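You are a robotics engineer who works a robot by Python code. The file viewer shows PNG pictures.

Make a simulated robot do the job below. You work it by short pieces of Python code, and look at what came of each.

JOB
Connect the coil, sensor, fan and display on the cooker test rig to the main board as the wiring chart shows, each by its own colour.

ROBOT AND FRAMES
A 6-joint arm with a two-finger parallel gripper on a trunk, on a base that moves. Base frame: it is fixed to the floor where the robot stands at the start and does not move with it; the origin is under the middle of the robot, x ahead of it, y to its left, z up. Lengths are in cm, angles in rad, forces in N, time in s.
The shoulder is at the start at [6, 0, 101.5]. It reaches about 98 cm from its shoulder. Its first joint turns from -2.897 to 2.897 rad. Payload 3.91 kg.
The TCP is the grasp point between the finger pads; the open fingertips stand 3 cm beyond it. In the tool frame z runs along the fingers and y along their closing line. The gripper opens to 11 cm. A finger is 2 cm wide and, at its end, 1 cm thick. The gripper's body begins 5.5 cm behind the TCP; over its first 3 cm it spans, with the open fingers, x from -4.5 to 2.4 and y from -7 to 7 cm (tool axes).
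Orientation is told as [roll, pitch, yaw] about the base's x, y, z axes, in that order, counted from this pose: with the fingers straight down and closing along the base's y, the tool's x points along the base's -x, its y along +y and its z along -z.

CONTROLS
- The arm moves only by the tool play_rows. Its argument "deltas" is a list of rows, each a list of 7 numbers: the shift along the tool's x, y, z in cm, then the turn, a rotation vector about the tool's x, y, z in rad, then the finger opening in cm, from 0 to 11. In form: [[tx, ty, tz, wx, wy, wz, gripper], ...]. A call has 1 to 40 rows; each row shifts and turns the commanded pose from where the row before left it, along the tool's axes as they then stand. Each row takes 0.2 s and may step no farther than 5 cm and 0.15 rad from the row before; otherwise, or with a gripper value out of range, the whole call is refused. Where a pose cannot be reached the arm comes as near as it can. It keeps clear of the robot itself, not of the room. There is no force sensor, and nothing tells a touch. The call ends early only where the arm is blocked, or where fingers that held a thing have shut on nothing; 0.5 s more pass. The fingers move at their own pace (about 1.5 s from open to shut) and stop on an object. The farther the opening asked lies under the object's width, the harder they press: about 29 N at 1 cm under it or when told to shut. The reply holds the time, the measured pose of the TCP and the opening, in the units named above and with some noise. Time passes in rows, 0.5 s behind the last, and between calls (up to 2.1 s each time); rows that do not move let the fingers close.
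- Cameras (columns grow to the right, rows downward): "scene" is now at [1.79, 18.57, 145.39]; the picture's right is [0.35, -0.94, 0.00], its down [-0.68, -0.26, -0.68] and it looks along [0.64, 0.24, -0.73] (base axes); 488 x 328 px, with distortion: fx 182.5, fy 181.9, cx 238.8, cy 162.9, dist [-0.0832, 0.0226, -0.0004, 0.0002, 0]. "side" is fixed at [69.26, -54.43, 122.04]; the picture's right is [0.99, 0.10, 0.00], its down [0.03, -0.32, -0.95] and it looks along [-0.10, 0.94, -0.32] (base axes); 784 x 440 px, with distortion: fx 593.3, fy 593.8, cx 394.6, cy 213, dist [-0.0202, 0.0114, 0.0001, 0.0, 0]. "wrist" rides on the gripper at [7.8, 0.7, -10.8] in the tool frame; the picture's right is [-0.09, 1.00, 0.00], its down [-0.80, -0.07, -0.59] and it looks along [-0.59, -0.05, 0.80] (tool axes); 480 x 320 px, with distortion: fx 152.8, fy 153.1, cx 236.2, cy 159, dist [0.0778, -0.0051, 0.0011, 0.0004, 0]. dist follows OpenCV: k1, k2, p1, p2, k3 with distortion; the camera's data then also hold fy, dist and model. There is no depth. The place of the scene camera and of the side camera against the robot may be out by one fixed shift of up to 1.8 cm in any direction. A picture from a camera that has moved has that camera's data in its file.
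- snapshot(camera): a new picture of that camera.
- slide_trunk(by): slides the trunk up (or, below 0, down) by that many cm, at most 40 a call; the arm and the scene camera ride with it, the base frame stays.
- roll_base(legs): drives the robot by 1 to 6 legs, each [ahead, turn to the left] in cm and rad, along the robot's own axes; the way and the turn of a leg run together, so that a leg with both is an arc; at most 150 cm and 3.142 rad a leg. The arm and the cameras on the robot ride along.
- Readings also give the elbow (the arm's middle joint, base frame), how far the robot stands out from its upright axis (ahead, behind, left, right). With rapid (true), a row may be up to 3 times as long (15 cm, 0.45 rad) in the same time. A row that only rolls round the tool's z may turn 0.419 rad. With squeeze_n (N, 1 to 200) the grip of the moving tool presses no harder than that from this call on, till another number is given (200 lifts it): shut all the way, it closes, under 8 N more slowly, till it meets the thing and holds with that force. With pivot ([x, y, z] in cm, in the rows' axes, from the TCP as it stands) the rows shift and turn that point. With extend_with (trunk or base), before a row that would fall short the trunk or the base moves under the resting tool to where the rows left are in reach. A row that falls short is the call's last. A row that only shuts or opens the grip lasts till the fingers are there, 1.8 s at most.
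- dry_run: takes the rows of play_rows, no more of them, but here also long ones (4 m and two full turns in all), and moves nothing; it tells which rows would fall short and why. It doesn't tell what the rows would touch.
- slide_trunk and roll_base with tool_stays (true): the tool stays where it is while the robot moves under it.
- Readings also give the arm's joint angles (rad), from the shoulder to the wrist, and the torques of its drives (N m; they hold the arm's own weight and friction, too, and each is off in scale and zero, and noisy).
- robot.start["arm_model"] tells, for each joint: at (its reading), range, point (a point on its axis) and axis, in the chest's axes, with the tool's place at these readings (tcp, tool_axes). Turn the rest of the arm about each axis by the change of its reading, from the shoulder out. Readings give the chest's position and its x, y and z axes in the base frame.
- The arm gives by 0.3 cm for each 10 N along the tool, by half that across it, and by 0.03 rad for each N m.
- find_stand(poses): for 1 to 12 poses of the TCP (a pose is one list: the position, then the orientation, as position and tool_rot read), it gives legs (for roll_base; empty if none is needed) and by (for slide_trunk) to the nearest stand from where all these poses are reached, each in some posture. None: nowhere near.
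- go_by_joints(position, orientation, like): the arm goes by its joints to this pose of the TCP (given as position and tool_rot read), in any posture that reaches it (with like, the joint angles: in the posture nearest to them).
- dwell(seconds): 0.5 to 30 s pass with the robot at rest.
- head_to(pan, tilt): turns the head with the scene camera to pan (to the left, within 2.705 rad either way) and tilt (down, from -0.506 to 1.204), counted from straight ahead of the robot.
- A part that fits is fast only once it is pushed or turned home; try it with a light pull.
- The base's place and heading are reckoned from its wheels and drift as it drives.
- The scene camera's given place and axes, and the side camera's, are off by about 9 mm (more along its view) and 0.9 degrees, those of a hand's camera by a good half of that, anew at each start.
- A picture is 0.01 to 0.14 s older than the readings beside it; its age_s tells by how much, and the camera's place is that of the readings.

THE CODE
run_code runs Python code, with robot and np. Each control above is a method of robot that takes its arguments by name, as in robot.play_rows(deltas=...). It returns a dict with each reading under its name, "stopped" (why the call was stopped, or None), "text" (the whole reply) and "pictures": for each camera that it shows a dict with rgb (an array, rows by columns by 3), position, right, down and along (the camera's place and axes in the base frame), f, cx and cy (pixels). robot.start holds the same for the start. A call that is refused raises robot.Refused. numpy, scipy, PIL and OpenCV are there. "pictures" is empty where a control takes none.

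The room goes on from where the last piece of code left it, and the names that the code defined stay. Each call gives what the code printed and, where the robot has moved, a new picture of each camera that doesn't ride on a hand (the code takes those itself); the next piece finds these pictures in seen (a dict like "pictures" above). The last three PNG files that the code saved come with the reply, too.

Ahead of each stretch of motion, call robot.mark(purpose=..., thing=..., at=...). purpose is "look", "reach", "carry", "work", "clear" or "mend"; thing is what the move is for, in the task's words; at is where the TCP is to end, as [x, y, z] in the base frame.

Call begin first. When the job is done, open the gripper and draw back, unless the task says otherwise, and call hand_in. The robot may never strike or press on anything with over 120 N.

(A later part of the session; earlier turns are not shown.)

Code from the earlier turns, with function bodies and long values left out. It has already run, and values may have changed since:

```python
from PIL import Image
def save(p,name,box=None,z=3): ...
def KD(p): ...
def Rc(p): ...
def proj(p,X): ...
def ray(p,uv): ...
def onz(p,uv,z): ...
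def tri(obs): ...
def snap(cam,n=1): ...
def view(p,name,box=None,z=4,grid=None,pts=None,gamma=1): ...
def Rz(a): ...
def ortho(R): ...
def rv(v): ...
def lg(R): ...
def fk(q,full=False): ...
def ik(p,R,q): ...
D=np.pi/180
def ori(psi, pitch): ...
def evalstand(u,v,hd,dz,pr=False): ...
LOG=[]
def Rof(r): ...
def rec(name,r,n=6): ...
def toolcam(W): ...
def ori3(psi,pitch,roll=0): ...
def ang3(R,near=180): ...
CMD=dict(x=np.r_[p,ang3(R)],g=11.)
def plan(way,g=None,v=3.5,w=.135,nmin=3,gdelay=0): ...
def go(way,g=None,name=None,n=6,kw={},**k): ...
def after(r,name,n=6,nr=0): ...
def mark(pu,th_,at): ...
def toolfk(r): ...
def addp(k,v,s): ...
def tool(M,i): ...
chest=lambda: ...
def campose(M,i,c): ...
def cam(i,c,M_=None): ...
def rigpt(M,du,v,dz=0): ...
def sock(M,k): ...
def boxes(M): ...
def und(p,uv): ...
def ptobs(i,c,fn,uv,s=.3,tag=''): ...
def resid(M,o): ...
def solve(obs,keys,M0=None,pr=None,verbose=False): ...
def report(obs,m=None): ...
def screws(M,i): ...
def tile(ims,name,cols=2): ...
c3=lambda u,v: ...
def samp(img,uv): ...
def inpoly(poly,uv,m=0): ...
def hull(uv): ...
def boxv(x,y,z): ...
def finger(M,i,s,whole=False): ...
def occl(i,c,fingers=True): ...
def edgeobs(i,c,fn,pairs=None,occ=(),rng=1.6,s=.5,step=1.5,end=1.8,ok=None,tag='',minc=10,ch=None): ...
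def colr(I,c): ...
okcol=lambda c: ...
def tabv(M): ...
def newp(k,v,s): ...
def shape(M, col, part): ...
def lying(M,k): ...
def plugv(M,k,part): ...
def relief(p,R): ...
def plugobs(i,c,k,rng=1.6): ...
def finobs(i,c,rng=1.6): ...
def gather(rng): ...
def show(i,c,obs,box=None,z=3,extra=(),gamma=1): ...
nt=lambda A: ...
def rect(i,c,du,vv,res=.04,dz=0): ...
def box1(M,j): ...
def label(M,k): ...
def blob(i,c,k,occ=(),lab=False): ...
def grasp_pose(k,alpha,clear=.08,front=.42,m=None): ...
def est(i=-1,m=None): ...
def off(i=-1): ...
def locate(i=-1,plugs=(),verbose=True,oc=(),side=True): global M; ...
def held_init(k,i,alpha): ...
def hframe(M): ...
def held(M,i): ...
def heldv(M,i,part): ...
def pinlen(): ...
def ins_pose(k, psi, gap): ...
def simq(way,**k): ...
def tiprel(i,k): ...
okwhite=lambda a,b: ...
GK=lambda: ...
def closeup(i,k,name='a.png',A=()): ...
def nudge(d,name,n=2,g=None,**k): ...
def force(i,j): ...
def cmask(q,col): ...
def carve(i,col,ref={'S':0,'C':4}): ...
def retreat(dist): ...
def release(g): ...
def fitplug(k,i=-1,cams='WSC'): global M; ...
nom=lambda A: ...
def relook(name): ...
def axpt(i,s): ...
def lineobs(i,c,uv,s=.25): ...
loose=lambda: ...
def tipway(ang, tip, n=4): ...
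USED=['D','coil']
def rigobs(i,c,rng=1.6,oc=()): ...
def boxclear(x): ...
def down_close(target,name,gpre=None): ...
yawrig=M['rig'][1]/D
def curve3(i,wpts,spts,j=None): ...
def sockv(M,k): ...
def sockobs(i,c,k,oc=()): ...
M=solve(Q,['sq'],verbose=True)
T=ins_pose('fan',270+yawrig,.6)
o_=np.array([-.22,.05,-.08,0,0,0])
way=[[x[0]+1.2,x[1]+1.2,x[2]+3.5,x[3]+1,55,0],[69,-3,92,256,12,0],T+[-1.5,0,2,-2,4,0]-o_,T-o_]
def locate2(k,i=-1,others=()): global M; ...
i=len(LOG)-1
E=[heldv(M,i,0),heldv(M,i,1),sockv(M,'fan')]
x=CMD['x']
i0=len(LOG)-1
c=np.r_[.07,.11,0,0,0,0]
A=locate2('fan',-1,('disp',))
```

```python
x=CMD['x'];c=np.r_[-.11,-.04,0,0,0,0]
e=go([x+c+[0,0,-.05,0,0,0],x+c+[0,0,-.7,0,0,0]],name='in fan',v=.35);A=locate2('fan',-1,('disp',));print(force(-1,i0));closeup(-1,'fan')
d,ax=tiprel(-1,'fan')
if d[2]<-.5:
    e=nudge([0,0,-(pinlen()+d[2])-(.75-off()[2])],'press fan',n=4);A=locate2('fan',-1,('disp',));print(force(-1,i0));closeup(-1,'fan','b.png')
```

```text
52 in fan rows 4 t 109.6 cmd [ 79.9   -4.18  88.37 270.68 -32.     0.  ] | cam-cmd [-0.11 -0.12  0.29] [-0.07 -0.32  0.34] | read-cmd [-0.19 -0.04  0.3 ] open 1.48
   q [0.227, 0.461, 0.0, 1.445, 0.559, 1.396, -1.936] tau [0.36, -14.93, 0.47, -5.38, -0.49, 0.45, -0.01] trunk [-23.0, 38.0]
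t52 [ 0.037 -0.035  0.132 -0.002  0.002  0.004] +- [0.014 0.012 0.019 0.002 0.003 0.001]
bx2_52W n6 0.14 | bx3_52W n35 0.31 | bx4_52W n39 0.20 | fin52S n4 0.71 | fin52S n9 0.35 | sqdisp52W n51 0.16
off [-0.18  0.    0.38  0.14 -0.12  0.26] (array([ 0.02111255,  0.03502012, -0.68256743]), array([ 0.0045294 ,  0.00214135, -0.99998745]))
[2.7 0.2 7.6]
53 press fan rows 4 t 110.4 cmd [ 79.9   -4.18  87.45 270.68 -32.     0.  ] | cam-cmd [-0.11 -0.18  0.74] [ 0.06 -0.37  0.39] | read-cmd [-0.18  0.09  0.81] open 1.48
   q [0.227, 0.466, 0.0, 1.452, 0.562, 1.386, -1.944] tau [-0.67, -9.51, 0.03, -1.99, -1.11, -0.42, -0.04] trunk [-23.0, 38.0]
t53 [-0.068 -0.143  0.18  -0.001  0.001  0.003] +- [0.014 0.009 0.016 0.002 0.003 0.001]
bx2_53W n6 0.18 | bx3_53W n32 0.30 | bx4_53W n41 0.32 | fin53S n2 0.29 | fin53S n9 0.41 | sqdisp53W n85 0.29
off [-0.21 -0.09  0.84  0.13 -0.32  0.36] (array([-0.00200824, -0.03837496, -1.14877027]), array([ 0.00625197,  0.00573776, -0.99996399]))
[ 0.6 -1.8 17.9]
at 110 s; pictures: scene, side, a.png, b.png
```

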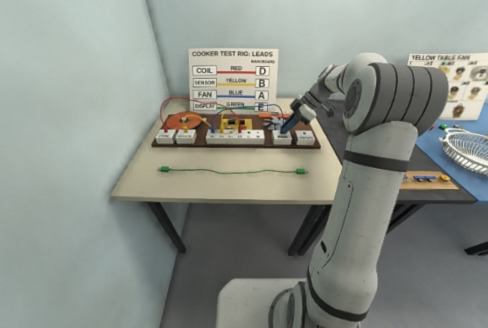

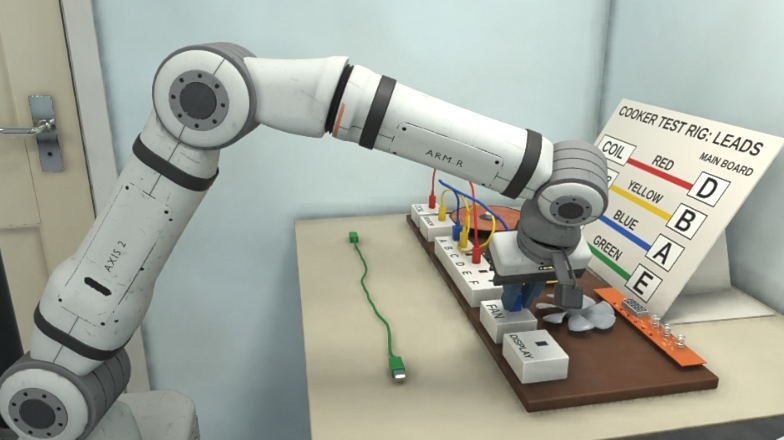

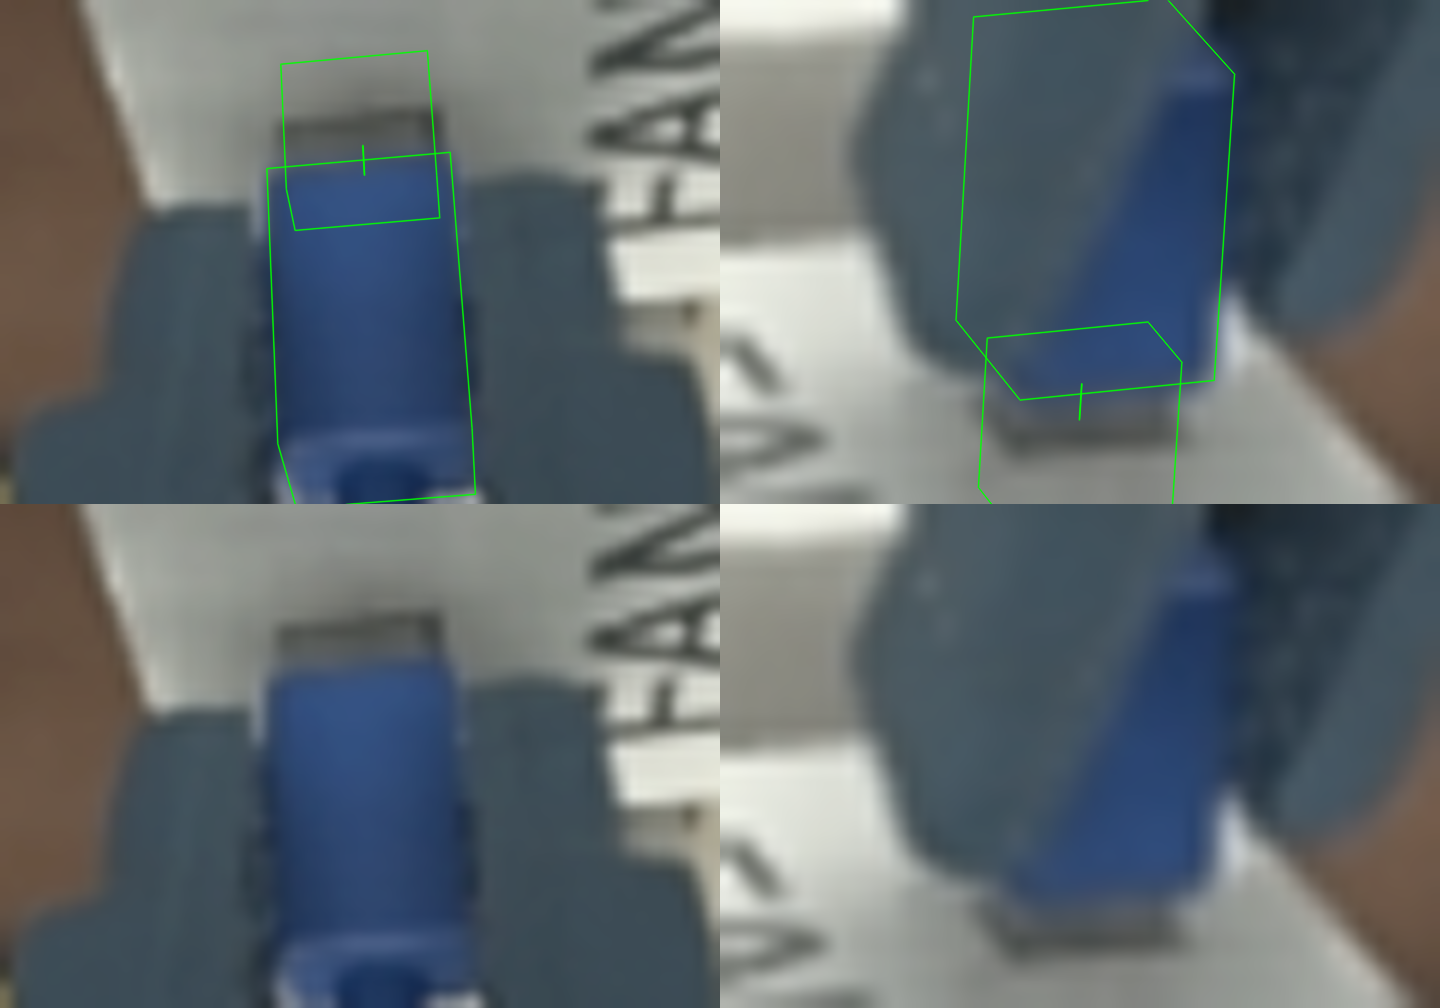

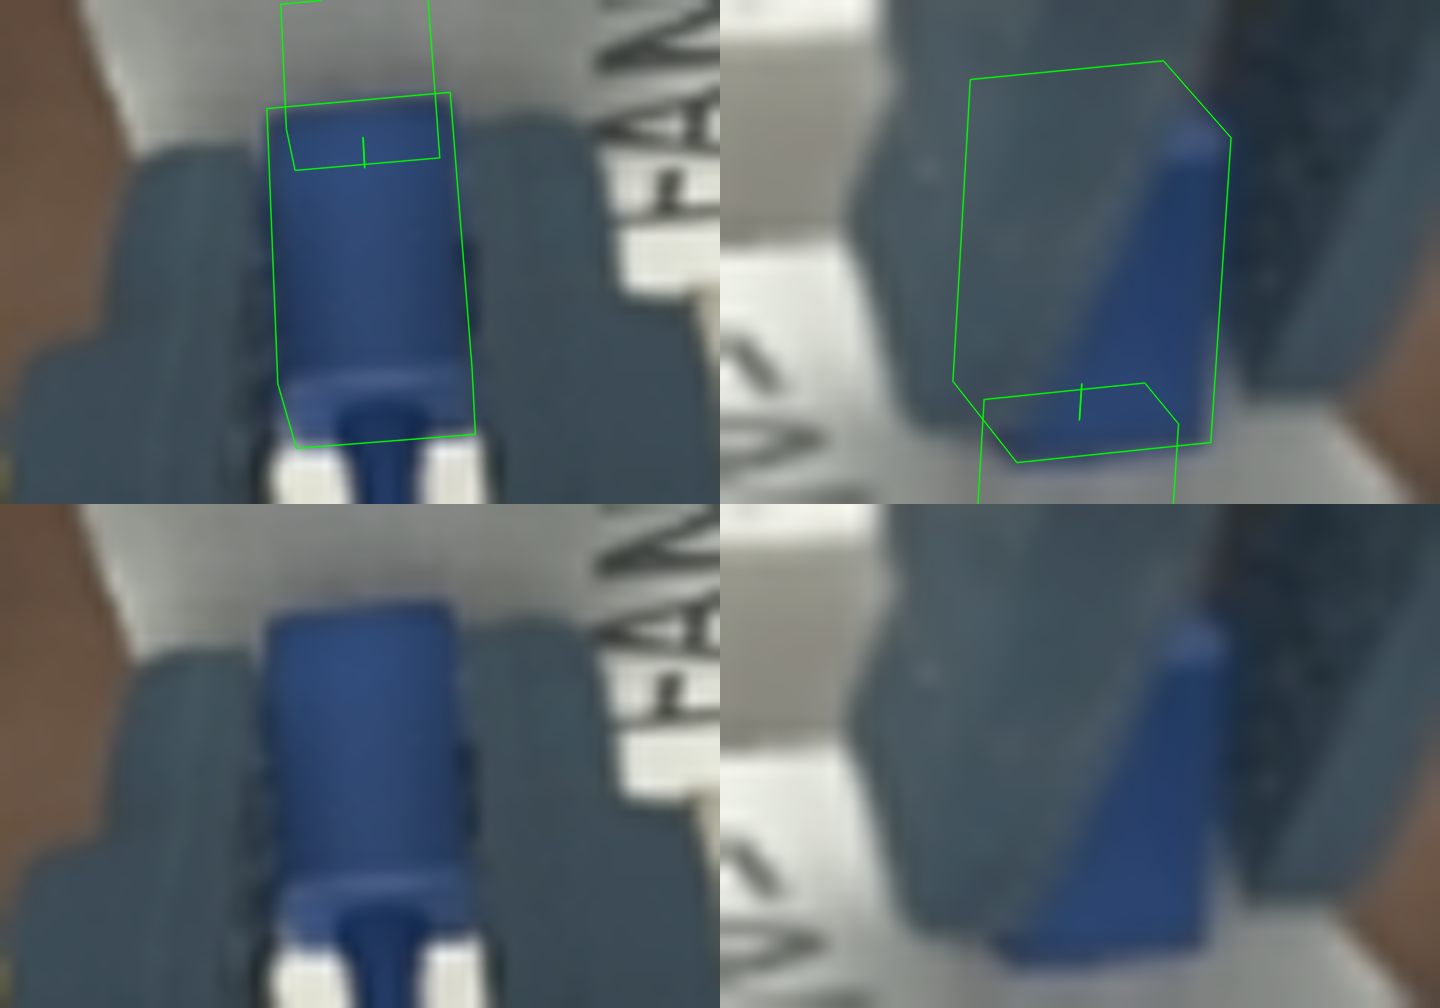

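```python
mark('work','light pull on blue plug in fan socket',est())
x=CMD['x'];e=go([x+[0,0,-.2,0,0,0],x+[0,0,1.1,0,0,0]],name='pull fan',v=.6);A=locate2('fan',-1,('disp',));print(force(-1,i0));i=len(LOG)-1
def seated(k,col):
    R=Rz(M['rig'][1])@np.array([[0,0,-1.],[1,0,0],[0,-1,0]]).T;return shape(M,col,0)@R.T+sock(M,k)
tile([show(j,'S',[],(498,286,530,316),21,[seated('fan','b')]) for j in (i-1,i)],'a.png')
view(e['S'],'b.png',(420,150,540,290),7,10);view(e['C'],'c.png',(150,85,310,150),9,10)
```

```text
54 pull fan rows 5 t 111.7 cmd [ 79.9   -4.18  88.55 270.68 -32.     0.  ] | cam-cmd [-0.03 -0.13 -0.39] [ 0.17  0.21 -0.17] | read-cmd [-0.14  0.04 -0.41] open 1.48
   q [0.223, 0.464, 0.0, 1.445, 0.548, 1.395, -1.93] tau [-0.2, -24.14, 0.04, -12.68, 1.65, 0.48, 0.02] trunk [-23.0, 38.0]
t54 [ 0.067 -0.12  -0.039  0.     0.     0.003] +- [0.013 0.009 0.016 0.002 0.003 0.001]
bx2_54W n5 0.07 | bx3_54W n33 0.31 | bx4_54W n41 0.34 | fin54S n4 0.31 | fin54S n9 0.43 | sqdisp54W n81 0.30
off [-0.18 -0.04 -0.24  0.21  0.3  -0.1 ] (array([-0.01023286, -0.04863257, -1.14665553]), array([-0.0016345 , -0.00519873, -0.99998515]))
[-0.6  0.1 -9.6]
at 112 s; pictures: scene, side, a.png, b.png, c.png
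```

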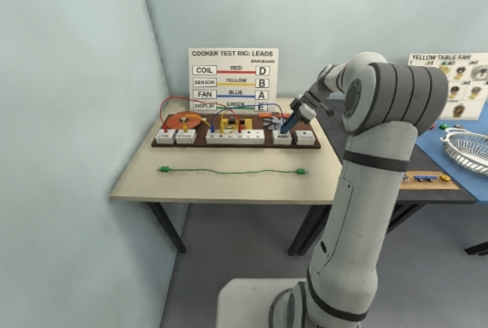

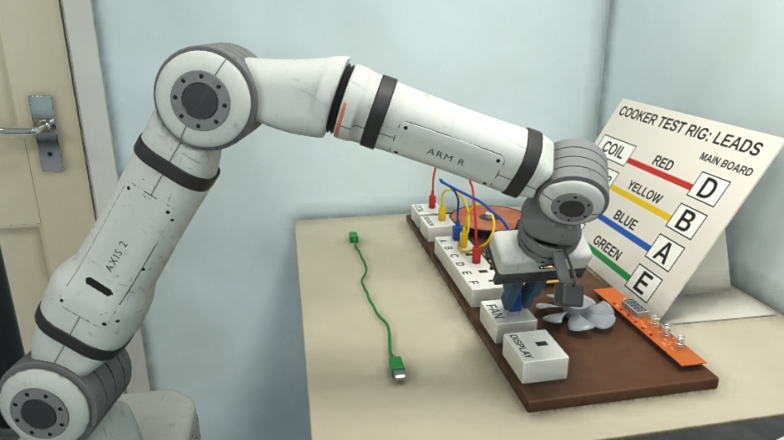

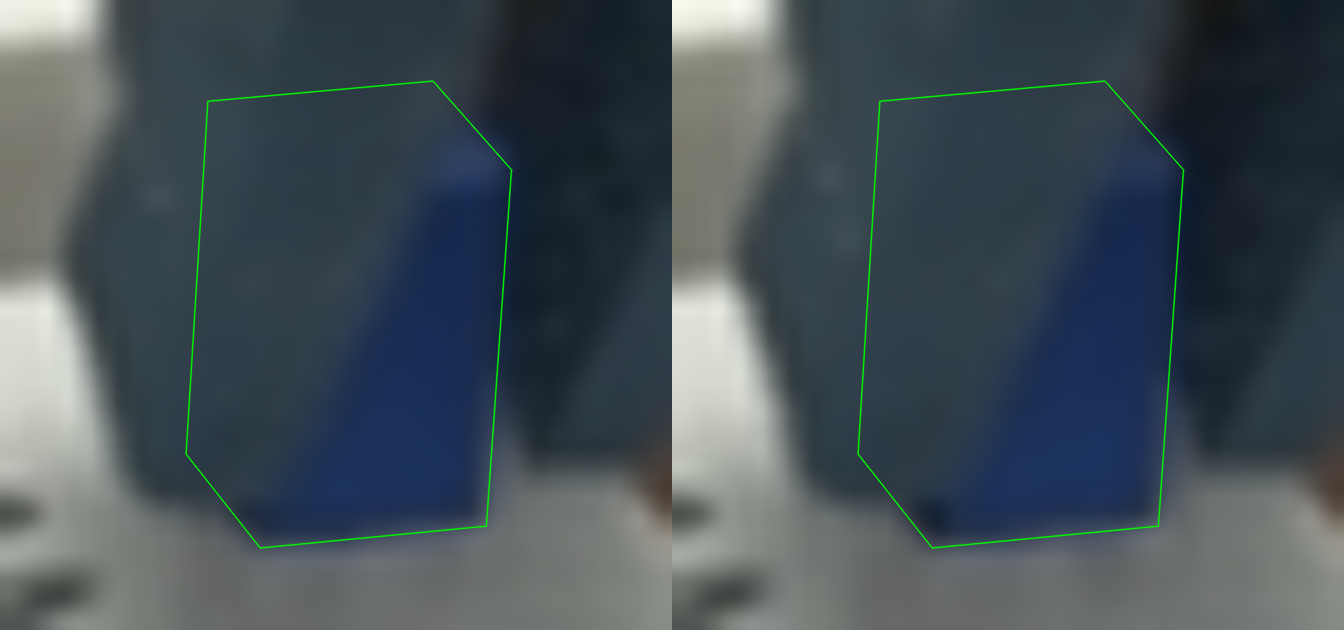

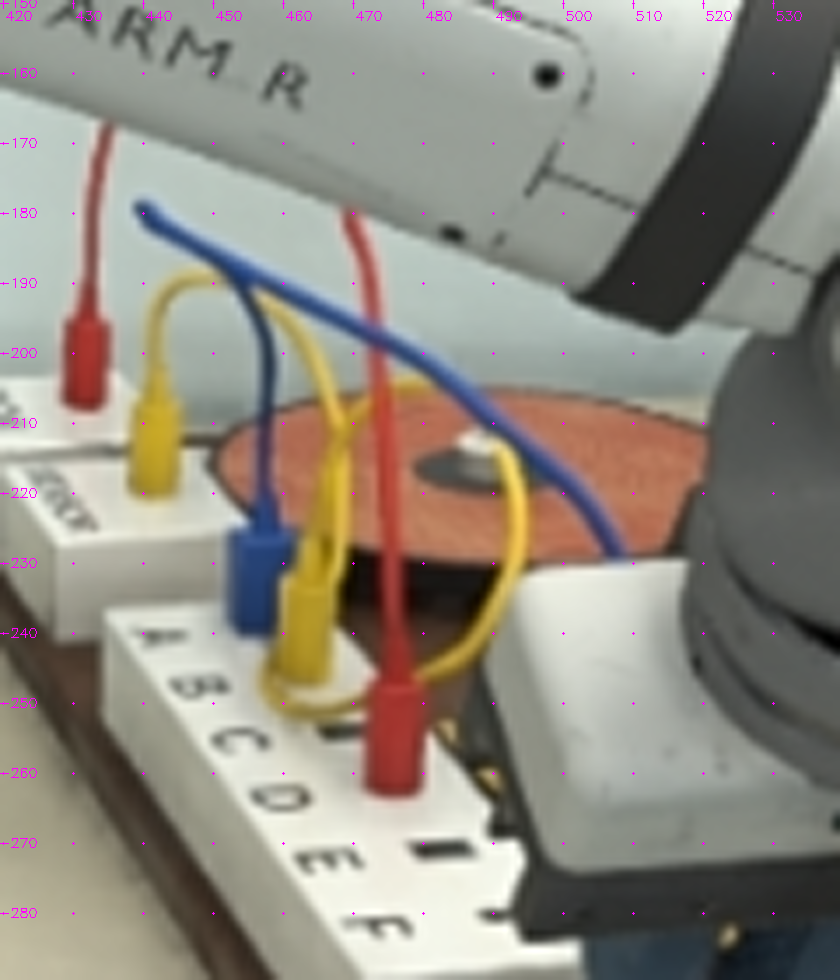

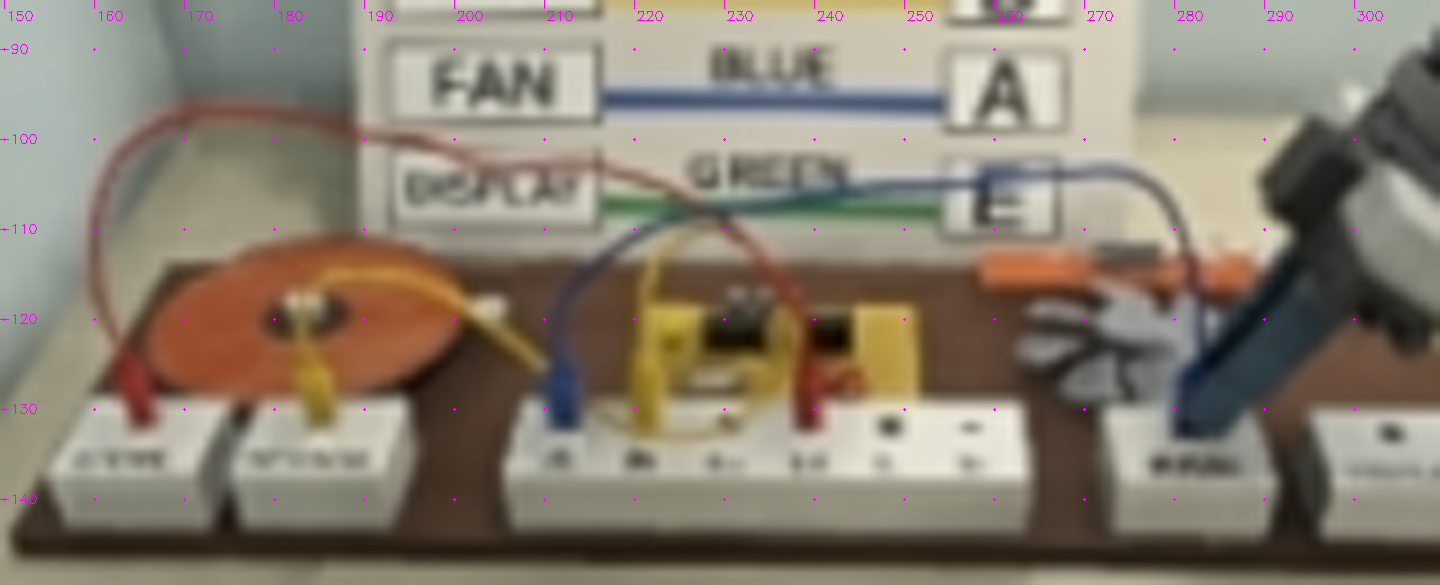

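```python
import inspect
e=relook('fan_final')
view(cam(-1,'C'),'a.png',(150,60,420,260),4)
view(cam(-1,'S'),'b.png',(240,120,620,400),3)
view(cam(-1,'W'),'c.png',None,2)
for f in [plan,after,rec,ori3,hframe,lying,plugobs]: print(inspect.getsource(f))
print(M['gL'],M['gR'])
for i,l in enumerate(LOG): print(i,l.get('name'),l['cmd'].round(2) if 'cmd' in l else None, np.round(l['r']['joint angles'],2))
```

```text
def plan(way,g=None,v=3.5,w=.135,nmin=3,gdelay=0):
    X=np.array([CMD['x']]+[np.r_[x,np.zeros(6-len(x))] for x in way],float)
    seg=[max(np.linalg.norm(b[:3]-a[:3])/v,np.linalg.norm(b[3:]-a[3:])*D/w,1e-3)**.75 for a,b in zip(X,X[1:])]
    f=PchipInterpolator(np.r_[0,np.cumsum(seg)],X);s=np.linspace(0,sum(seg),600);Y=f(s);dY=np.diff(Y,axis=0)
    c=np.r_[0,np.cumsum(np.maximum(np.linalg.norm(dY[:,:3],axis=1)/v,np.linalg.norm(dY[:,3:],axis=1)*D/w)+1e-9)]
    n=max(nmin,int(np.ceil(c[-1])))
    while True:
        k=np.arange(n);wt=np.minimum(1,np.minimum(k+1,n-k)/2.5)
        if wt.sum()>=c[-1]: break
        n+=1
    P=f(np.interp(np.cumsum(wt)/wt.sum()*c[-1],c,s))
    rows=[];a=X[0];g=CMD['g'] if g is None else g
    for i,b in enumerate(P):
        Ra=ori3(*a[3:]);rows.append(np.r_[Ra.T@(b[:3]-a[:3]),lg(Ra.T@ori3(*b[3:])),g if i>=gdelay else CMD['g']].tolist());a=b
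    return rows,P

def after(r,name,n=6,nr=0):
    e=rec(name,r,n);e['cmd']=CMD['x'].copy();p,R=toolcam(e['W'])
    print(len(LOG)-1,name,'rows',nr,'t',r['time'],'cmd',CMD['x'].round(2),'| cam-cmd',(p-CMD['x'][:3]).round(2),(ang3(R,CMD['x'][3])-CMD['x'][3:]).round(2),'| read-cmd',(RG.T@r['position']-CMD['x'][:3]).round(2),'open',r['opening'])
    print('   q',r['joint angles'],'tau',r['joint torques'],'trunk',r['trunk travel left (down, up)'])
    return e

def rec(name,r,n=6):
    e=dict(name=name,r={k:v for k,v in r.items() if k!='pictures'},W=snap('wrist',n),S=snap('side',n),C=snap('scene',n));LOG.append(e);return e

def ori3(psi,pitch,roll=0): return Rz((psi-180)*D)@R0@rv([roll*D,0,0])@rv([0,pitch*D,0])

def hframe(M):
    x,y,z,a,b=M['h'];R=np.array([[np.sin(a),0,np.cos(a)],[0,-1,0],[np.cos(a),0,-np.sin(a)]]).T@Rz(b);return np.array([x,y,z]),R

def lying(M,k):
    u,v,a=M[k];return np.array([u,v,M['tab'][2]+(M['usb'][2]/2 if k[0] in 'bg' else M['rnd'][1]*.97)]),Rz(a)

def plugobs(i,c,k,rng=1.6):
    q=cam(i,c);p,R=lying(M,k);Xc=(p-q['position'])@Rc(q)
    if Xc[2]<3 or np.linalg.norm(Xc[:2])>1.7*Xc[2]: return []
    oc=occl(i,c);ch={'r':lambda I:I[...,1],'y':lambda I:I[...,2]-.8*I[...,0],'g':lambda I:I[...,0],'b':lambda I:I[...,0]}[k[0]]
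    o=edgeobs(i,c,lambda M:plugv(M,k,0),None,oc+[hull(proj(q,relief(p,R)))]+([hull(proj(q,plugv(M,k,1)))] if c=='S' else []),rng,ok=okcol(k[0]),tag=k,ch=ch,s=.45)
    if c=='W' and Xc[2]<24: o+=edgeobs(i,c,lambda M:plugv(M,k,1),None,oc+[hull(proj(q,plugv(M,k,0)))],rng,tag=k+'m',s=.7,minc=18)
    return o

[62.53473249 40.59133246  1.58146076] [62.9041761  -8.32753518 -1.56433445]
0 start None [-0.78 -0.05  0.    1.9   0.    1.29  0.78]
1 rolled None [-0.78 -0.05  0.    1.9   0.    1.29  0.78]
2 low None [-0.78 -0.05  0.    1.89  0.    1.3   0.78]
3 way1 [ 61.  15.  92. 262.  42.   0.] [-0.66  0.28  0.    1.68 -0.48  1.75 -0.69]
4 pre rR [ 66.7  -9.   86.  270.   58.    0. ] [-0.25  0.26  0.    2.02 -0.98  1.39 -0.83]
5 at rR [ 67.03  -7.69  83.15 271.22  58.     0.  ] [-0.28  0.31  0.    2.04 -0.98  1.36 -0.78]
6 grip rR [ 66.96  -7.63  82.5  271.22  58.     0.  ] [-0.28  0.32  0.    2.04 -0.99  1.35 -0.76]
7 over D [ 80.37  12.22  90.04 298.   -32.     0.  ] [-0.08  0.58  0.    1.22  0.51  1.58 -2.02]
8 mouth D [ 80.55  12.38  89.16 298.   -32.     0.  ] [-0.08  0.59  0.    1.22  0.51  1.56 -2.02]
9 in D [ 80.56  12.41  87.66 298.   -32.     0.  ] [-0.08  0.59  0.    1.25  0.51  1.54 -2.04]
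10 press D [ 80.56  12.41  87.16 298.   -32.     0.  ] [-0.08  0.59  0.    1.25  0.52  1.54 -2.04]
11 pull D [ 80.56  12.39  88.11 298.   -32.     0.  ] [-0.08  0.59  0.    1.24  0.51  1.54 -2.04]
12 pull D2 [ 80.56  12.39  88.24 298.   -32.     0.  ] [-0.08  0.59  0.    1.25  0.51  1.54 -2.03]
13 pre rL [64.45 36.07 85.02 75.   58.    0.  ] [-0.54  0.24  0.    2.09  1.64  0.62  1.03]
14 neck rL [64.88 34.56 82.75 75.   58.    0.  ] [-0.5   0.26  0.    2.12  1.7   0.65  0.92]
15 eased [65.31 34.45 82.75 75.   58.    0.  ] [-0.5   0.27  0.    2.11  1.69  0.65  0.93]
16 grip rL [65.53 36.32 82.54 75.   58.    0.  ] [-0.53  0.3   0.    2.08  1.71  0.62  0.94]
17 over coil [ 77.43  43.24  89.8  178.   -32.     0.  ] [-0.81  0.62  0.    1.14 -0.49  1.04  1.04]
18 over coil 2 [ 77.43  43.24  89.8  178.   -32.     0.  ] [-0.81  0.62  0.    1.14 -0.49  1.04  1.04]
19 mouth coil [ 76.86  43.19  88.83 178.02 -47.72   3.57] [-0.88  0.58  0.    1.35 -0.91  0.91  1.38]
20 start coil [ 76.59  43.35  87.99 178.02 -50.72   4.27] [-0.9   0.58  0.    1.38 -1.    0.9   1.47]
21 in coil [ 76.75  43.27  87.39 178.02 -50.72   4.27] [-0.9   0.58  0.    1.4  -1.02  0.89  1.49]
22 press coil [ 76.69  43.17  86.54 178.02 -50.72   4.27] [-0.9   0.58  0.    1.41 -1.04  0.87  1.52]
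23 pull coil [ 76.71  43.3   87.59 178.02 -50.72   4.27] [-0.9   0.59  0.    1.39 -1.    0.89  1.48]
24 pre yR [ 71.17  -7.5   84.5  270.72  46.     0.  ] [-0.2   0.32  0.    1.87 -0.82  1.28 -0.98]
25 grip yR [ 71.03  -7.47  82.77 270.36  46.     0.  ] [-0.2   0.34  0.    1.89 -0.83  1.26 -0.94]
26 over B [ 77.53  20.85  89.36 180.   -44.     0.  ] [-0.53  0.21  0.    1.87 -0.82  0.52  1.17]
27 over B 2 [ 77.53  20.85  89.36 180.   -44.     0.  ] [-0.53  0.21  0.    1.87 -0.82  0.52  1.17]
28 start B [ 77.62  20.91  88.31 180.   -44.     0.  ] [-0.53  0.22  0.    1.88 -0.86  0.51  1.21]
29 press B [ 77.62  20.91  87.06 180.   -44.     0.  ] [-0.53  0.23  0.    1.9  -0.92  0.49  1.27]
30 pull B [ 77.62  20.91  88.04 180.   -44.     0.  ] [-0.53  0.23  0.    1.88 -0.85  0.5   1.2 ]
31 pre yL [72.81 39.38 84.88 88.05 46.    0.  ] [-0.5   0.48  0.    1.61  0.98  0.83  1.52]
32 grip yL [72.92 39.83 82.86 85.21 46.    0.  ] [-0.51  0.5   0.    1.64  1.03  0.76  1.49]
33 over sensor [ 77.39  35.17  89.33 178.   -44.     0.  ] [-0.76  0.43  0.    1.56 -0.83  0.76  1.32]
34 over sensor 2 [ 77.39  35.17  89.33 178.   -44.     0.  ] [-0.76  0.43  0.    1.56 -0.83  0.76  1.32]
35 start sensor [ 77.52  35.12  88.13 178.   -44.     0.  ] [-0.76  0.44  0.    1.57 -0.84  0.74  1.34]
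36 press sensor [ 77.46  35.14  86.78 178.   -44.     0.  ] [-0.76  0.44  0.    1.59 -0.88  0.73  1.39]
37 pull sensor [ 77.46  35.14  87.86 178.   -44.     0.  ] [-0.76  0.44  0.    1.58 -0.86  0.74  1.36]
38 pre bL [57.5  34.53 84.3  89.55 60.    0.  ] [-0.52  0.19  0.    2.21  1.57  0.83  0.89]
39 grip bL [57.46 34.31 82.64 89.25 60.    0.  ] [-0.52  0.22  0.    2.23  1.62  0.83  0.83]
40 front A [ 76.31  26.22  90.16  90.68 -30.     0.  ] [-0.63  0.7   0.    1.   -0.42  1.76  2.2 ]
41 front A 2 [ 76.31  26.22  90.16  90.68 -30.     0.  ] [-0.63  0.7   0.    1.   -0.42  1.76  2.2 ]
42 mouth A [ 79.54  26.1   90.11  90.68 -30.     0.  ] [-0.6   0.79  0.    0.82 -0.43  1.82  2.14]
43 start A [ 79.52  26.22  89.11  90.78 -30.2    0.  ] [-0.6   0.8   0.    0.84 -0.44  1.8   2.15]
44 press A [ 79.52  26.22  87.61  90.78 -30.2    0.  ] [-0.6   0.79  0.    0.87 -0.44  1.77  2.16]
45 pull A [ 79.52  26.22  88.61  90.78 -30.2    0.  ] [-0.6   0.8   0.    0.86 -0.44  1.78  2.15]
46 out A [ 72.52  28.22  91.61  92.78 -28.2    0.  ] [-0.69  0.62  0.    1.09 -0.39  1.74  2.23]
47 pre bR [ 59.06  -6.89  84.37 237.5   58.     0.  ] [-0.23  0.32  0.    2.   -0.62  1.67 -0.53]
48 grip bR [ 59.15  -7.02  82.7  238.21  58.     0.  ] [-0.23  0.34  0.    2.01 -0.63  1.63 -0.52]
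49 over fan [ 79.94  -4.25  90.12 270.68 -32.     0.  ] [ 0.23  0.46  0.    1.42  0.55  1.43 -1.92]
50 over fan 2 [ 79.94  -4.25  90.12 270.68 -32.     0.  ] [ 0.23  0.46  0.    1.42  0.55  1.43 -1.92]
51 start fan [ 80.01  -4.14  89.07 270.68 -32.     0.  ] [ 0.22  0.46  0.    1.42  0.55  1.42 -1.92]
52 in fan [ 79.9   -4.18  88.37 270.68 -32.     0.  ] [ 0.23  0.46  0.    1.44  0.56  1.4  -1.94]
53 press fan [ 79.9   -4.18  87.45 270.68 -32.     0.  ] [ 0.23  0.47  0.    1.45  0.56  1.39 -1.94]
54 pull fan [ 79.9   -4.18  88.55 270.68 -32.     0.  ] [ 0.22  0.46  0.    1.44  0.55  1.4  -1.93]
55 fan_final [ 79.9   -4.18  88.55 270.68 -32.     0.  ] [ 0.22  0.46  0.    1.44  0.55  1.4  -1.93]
at 112 s; pictures: a.png, b.png, c.png
```

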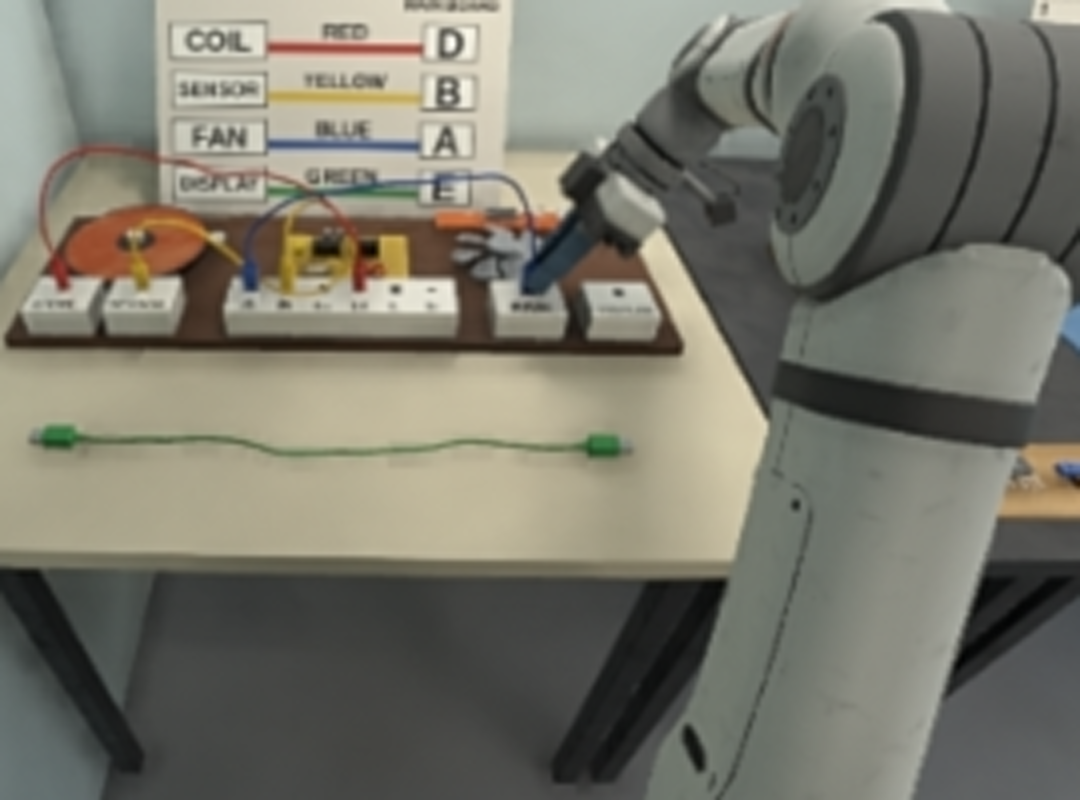

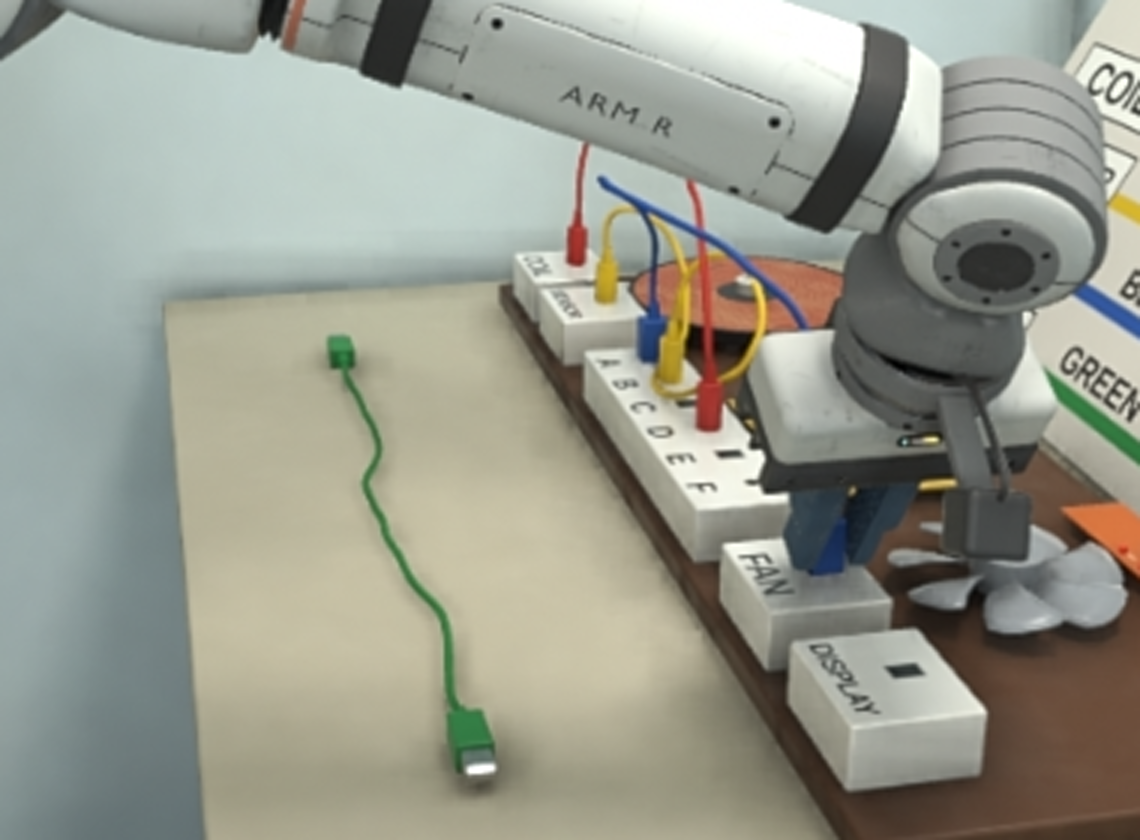

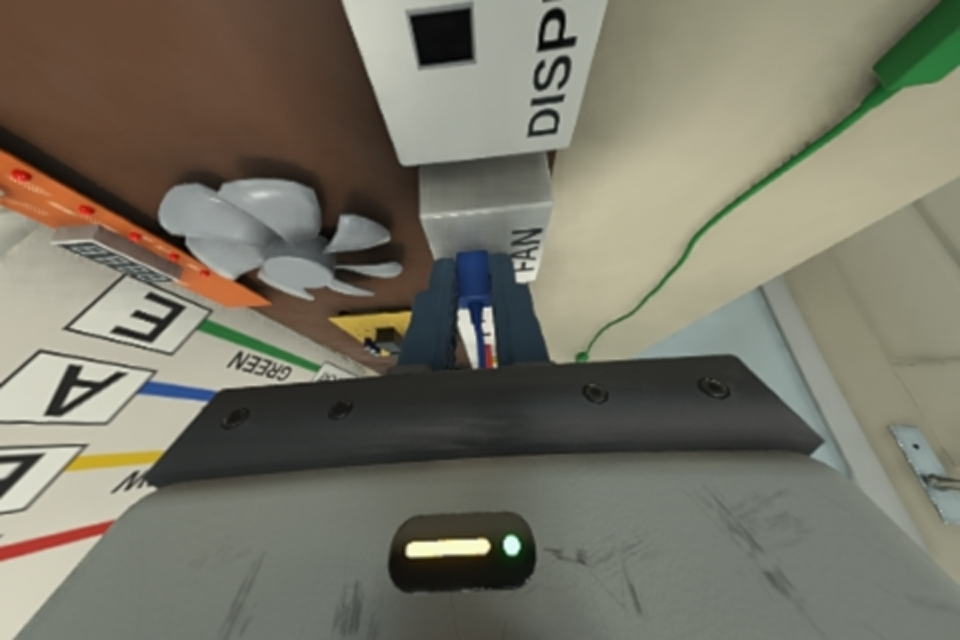

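```python
G=grasp_pose('gR',31,.06,.65);print(G)
o_=np.array([-.2,.08,-.15,0,0,0])
pre=G+[0,0,1.8,0,0,0]-o_
way=[retreat(4),[72,-8.5,93,270.5,-14,0],[64.3,-7.6,89.5,270.4,36,0],pre]
P=simq(way)
mark('clear','blue lead plug in the FAN socket',retreat(4))
release(2.7)
mark('reach','green lead, right plug',pre)
e=go(way,name='pre gR')
A=locate(-1,())
B=fitplug('gR');print(M['gR'],M['gR'][2]/D)
i=len(LOG)-1
u,v=proj(cam(i,'W'),lying(M,'gR')[0])[0].astype(int)
Image.fromarray(show(i,'W',A+B,None,2)).save('a.png')
u2,v2=proj(cam(i,'S'),lying(M,'gR')[0])[0].astype(int)
tile([show(i,'W',B,(u-35,v-30,u+35,v+30),10),show(i,'S',A+B,(u2-35,v2-40,u2+35,v2+20),10)],'b.png')
```

```text
[ 62.88003121  -4.59107321  82.43394814 270.37023819  59.           0.        ]
rows 15 margin 0.47 min|q6| 1.24 max dq 0.14 max v 17.1 max u 86.1 min z 81.98 min z over rig 86.68 end q [-0.37  0.25  0.    2.1  -0.93  1.44 -0.73]
open 2.69 None
56 pre gR rows 15 t 116.1 cmd [ 63.08  -4.67  84.38 270.37  59.     0.  ] | cam-cmd [-0.15  0.16 -0.42] [ 0.19 -0.25  0.19] | read-cmd [-0.12  0.24 -0.27] open 2.69
   q [-0.379, 0.248, 0.0, 2.11, -0.929, 1.429, -0.716] tau [0.35, -13.35, 0.19, -6.96, -0.51, 0.68, -0.06] trunk [-23.0, 38.0]
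t56 [-0.033 -0.054  0.044 -0.     0.002  0.   ] +- [0.015 0.031 0.026 0.002 0.002 0.002]
disp56W n1 0.03 | bx3_56W n57 0.18 | bx4_56W n78 0.15 | fin56S n16 0.33 | fin56S n10 0.35
est [ 62.76  -4.44  84.14 270.64  58.81   0.2 ] off [-0.32  0.23 -0.24  0.27 -0.19  0.2 ]
gR [62.922 -8.343 -1.571] +- [0.018 0.019 0.012]
gR56W n27 0.48 | gRm56W n10 0.42 | gR56S n15 0.54
[62.92232774 -8.34292206 -1.57143249] -90.0364496082668
at 116 s; pictures: scene, side, a.png, b.png
```

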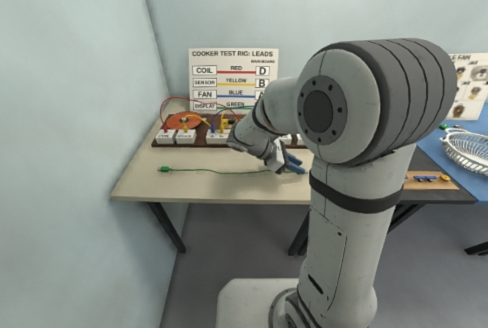

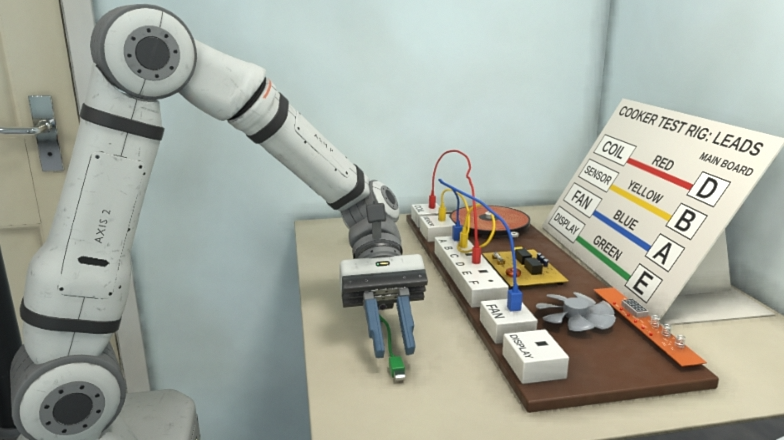

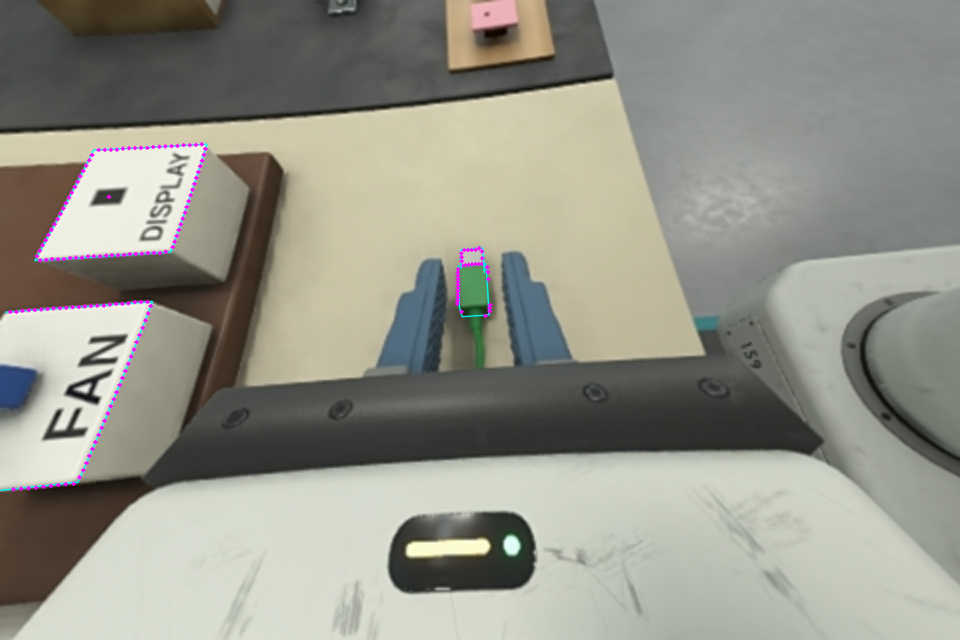

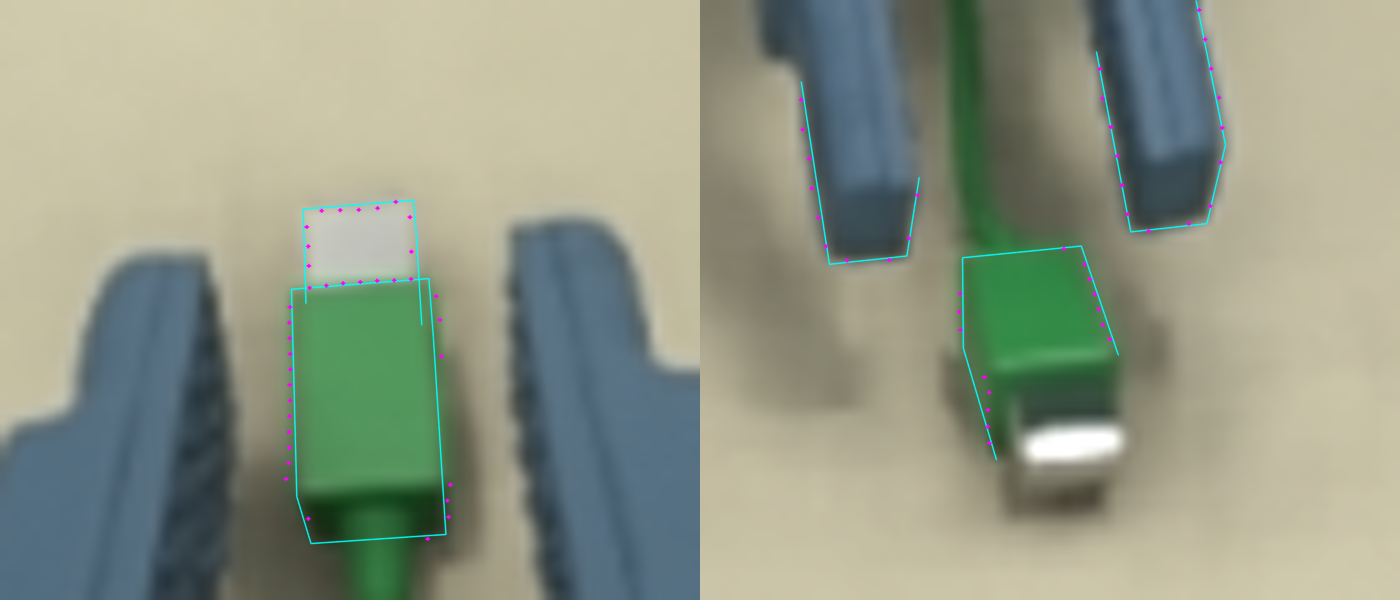

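```python
print({k:np.round(v,3) for k,v in M.items() if not (k[0]=='t' and k[1:].isdigit())})
ims=[]
for i,k in ((55,'disp'),(56,'disp'),(49,'disp'),(7,'E')):
    u,v=proj(cam(i,'W'),sock(M,k))[0].astype(int);ims.append(view(cam(i,'W'),None,(u-25,v-20,u+25,v+20),12,gamma=.6))
tile(ims,'a.png')
```

```text
{'rig': array([79.502,  0.012, 84.568]), 'sv': array([ 43.161,  35.155,  24.405,  20.904,  17.424,  13.939,  10.431,   6.928,  -2.321, -11.32 ]), 'bx': array([3.605, 1.994, 3.296, 3.28 , 1.9  , 2.256]), 'he': array([-0.055,  0.143,  0.669, -0.012,  0.003,  0.006]), 'side': array([ 0.657,  1.801, -0.384,  0.007, -0.01 ,  0.001]), 'scene': array([ 0.424,  0.906,  0.736,  0.004, -0.004, -0.006]), 'scr': array([ 2.353,  2.513,  4.595, -6.43 ]), 'rail': array([ 6.1, -5.5, -7.6]), 'tab': array([ 52.   , -21.   ,  79.972,   0.   ]), 'fin': array([1.017, 2.936, 0.069, 0.97 ]), 'usb': array([2.489, 1.512, 1.303, 1.241, 1.266, 0.661]), 'rnd': array([2.47 , 0.664, 1.   , 0.25 ]), 'bR': array([ 56.845, -10.636,  -1.581]), 'gR': array([62.922, -8.343, -1.571]), 'rR': array([ 66.882, -10.882,  -1.546]), 'yR': array([ 71.049, -10.489,  -1.564]), 'bL': array([57.281, 38.264,  1.557]), 'gL': array([62.535, 40.591,  1.581]), 'rL': array([65.836, 38.072,  1.598]), 'yL': array([70.498, 38.485,  1.585]), 'bev': array([-0.124]), 'lu': array([-2.63 , -2.63 , -2.63 , -2.63 , -2.63 , -2.639, -2.633, -2.596, -2.615, -2.618]), 'lv': array([ 0.   ,  0.   ,  0.   ,  0.   ,  0.   ,  0.069,  0.122,  0.144, -0.004, -0.03 ]), 'h': array([0.331, 0.   , 4.078, 0.559, 0.   ]), 'rL2': array([65.382, 39.666,  1.311]), 'rL3': array([65.961, 39.891,  1.288]), 'yL2': array([73.109, 42.755,  1.486]), 'sq': array([0.665, 0.468]), 'bR2': array([56.994, -9.889, -2.124])}
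at 116 s; pictures: a.png
```

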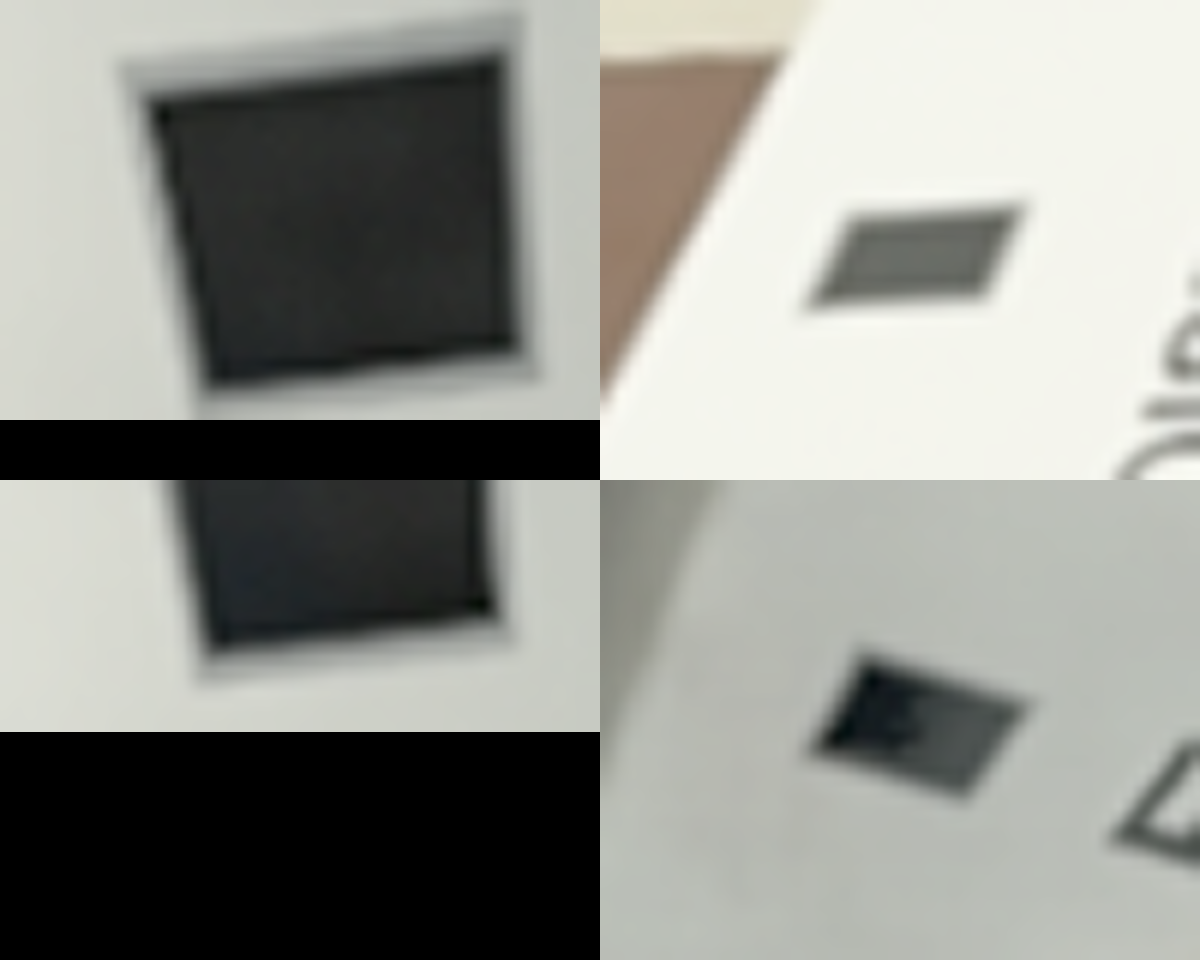

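```python
G=grasp_pose('gR',31,.06,.65);d=G-est();d[4:]=0;d[3]=-.3;d[0]-=.05;print(d)
mark('reach','green lead, right plug',CMD['x']+d)
e=down_close(CMD['x']+d,'grip gR',2.7)
A=locate(-1,());i=len(LOG)-1
held_init('gR',i,31)
u,v=proj(cam(i,'W'),lying(M,'gR')[0])[0].astype(int);u2,v2=proj(cam(i,'S'),lying(M,'gR')[0])[0].astype(int)
ex=[heldv(M,i,0),heldv(M,i,1)]
tile([show(i,'W',A,(u-35,v-30,u+35,v+30),10,ex),show(i,'S',A,(u2-35,v2-40,u2+35,v2+20),10,ex),show(i,'W',[],(u-35,v-30,u+35,v+30),10),show(i,'S',[],(u2-35,v2-40,u2+35,v2+20),10)],'a.png')
view(cam(i,'S'),'b.png',(410,135,570,335),6,10)
view(cam(i,'C'),'c.png',(150,85,320,155),8,10)
```

```text
[ 0.11460919 -0.16629679 -1.70808721 -0.3         0.          0.        ]
57 grip gR rows 5 t 117.6 cmd [ 63.19  -4.84  82.68 270.07  59.     0.  ] | cam-cmd [-0.09  0.17 -0.19] [-0.11 -0.33  0.19] | read-cmd [-0.11  0.18 -0.12] open 1.51
   q [-0.37, 0.279, 0.0, 2.117, -0.932, 1.407, -0.684] tau [0.24, -13.55, 0.15, -6.81, -0.61, 0.73, 0.01] trunk [-23.0, 38.0]
t57 [ 0.046  0.009 -0.003 -0.001  0.003 -0.   ] +- [0.021 0.031 0.028 0.002 0.002 0.002]
disp57W n1 0.04 | bx3_57W n39 0.14 | bx4_57W n71 0.15 | fin57S n11 0.52 | fin57S n2 0.27
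est [ 63.02  -4.63  82.57 269.98  58.82   0.14] off [-0.17  0.21 -0.1  -0.09 -0.18  0.14]
h [0.256 0.    4.186 0.541 0.   ]
at 118 s; pictures: scene, side, a.png, b.png, c.png
```

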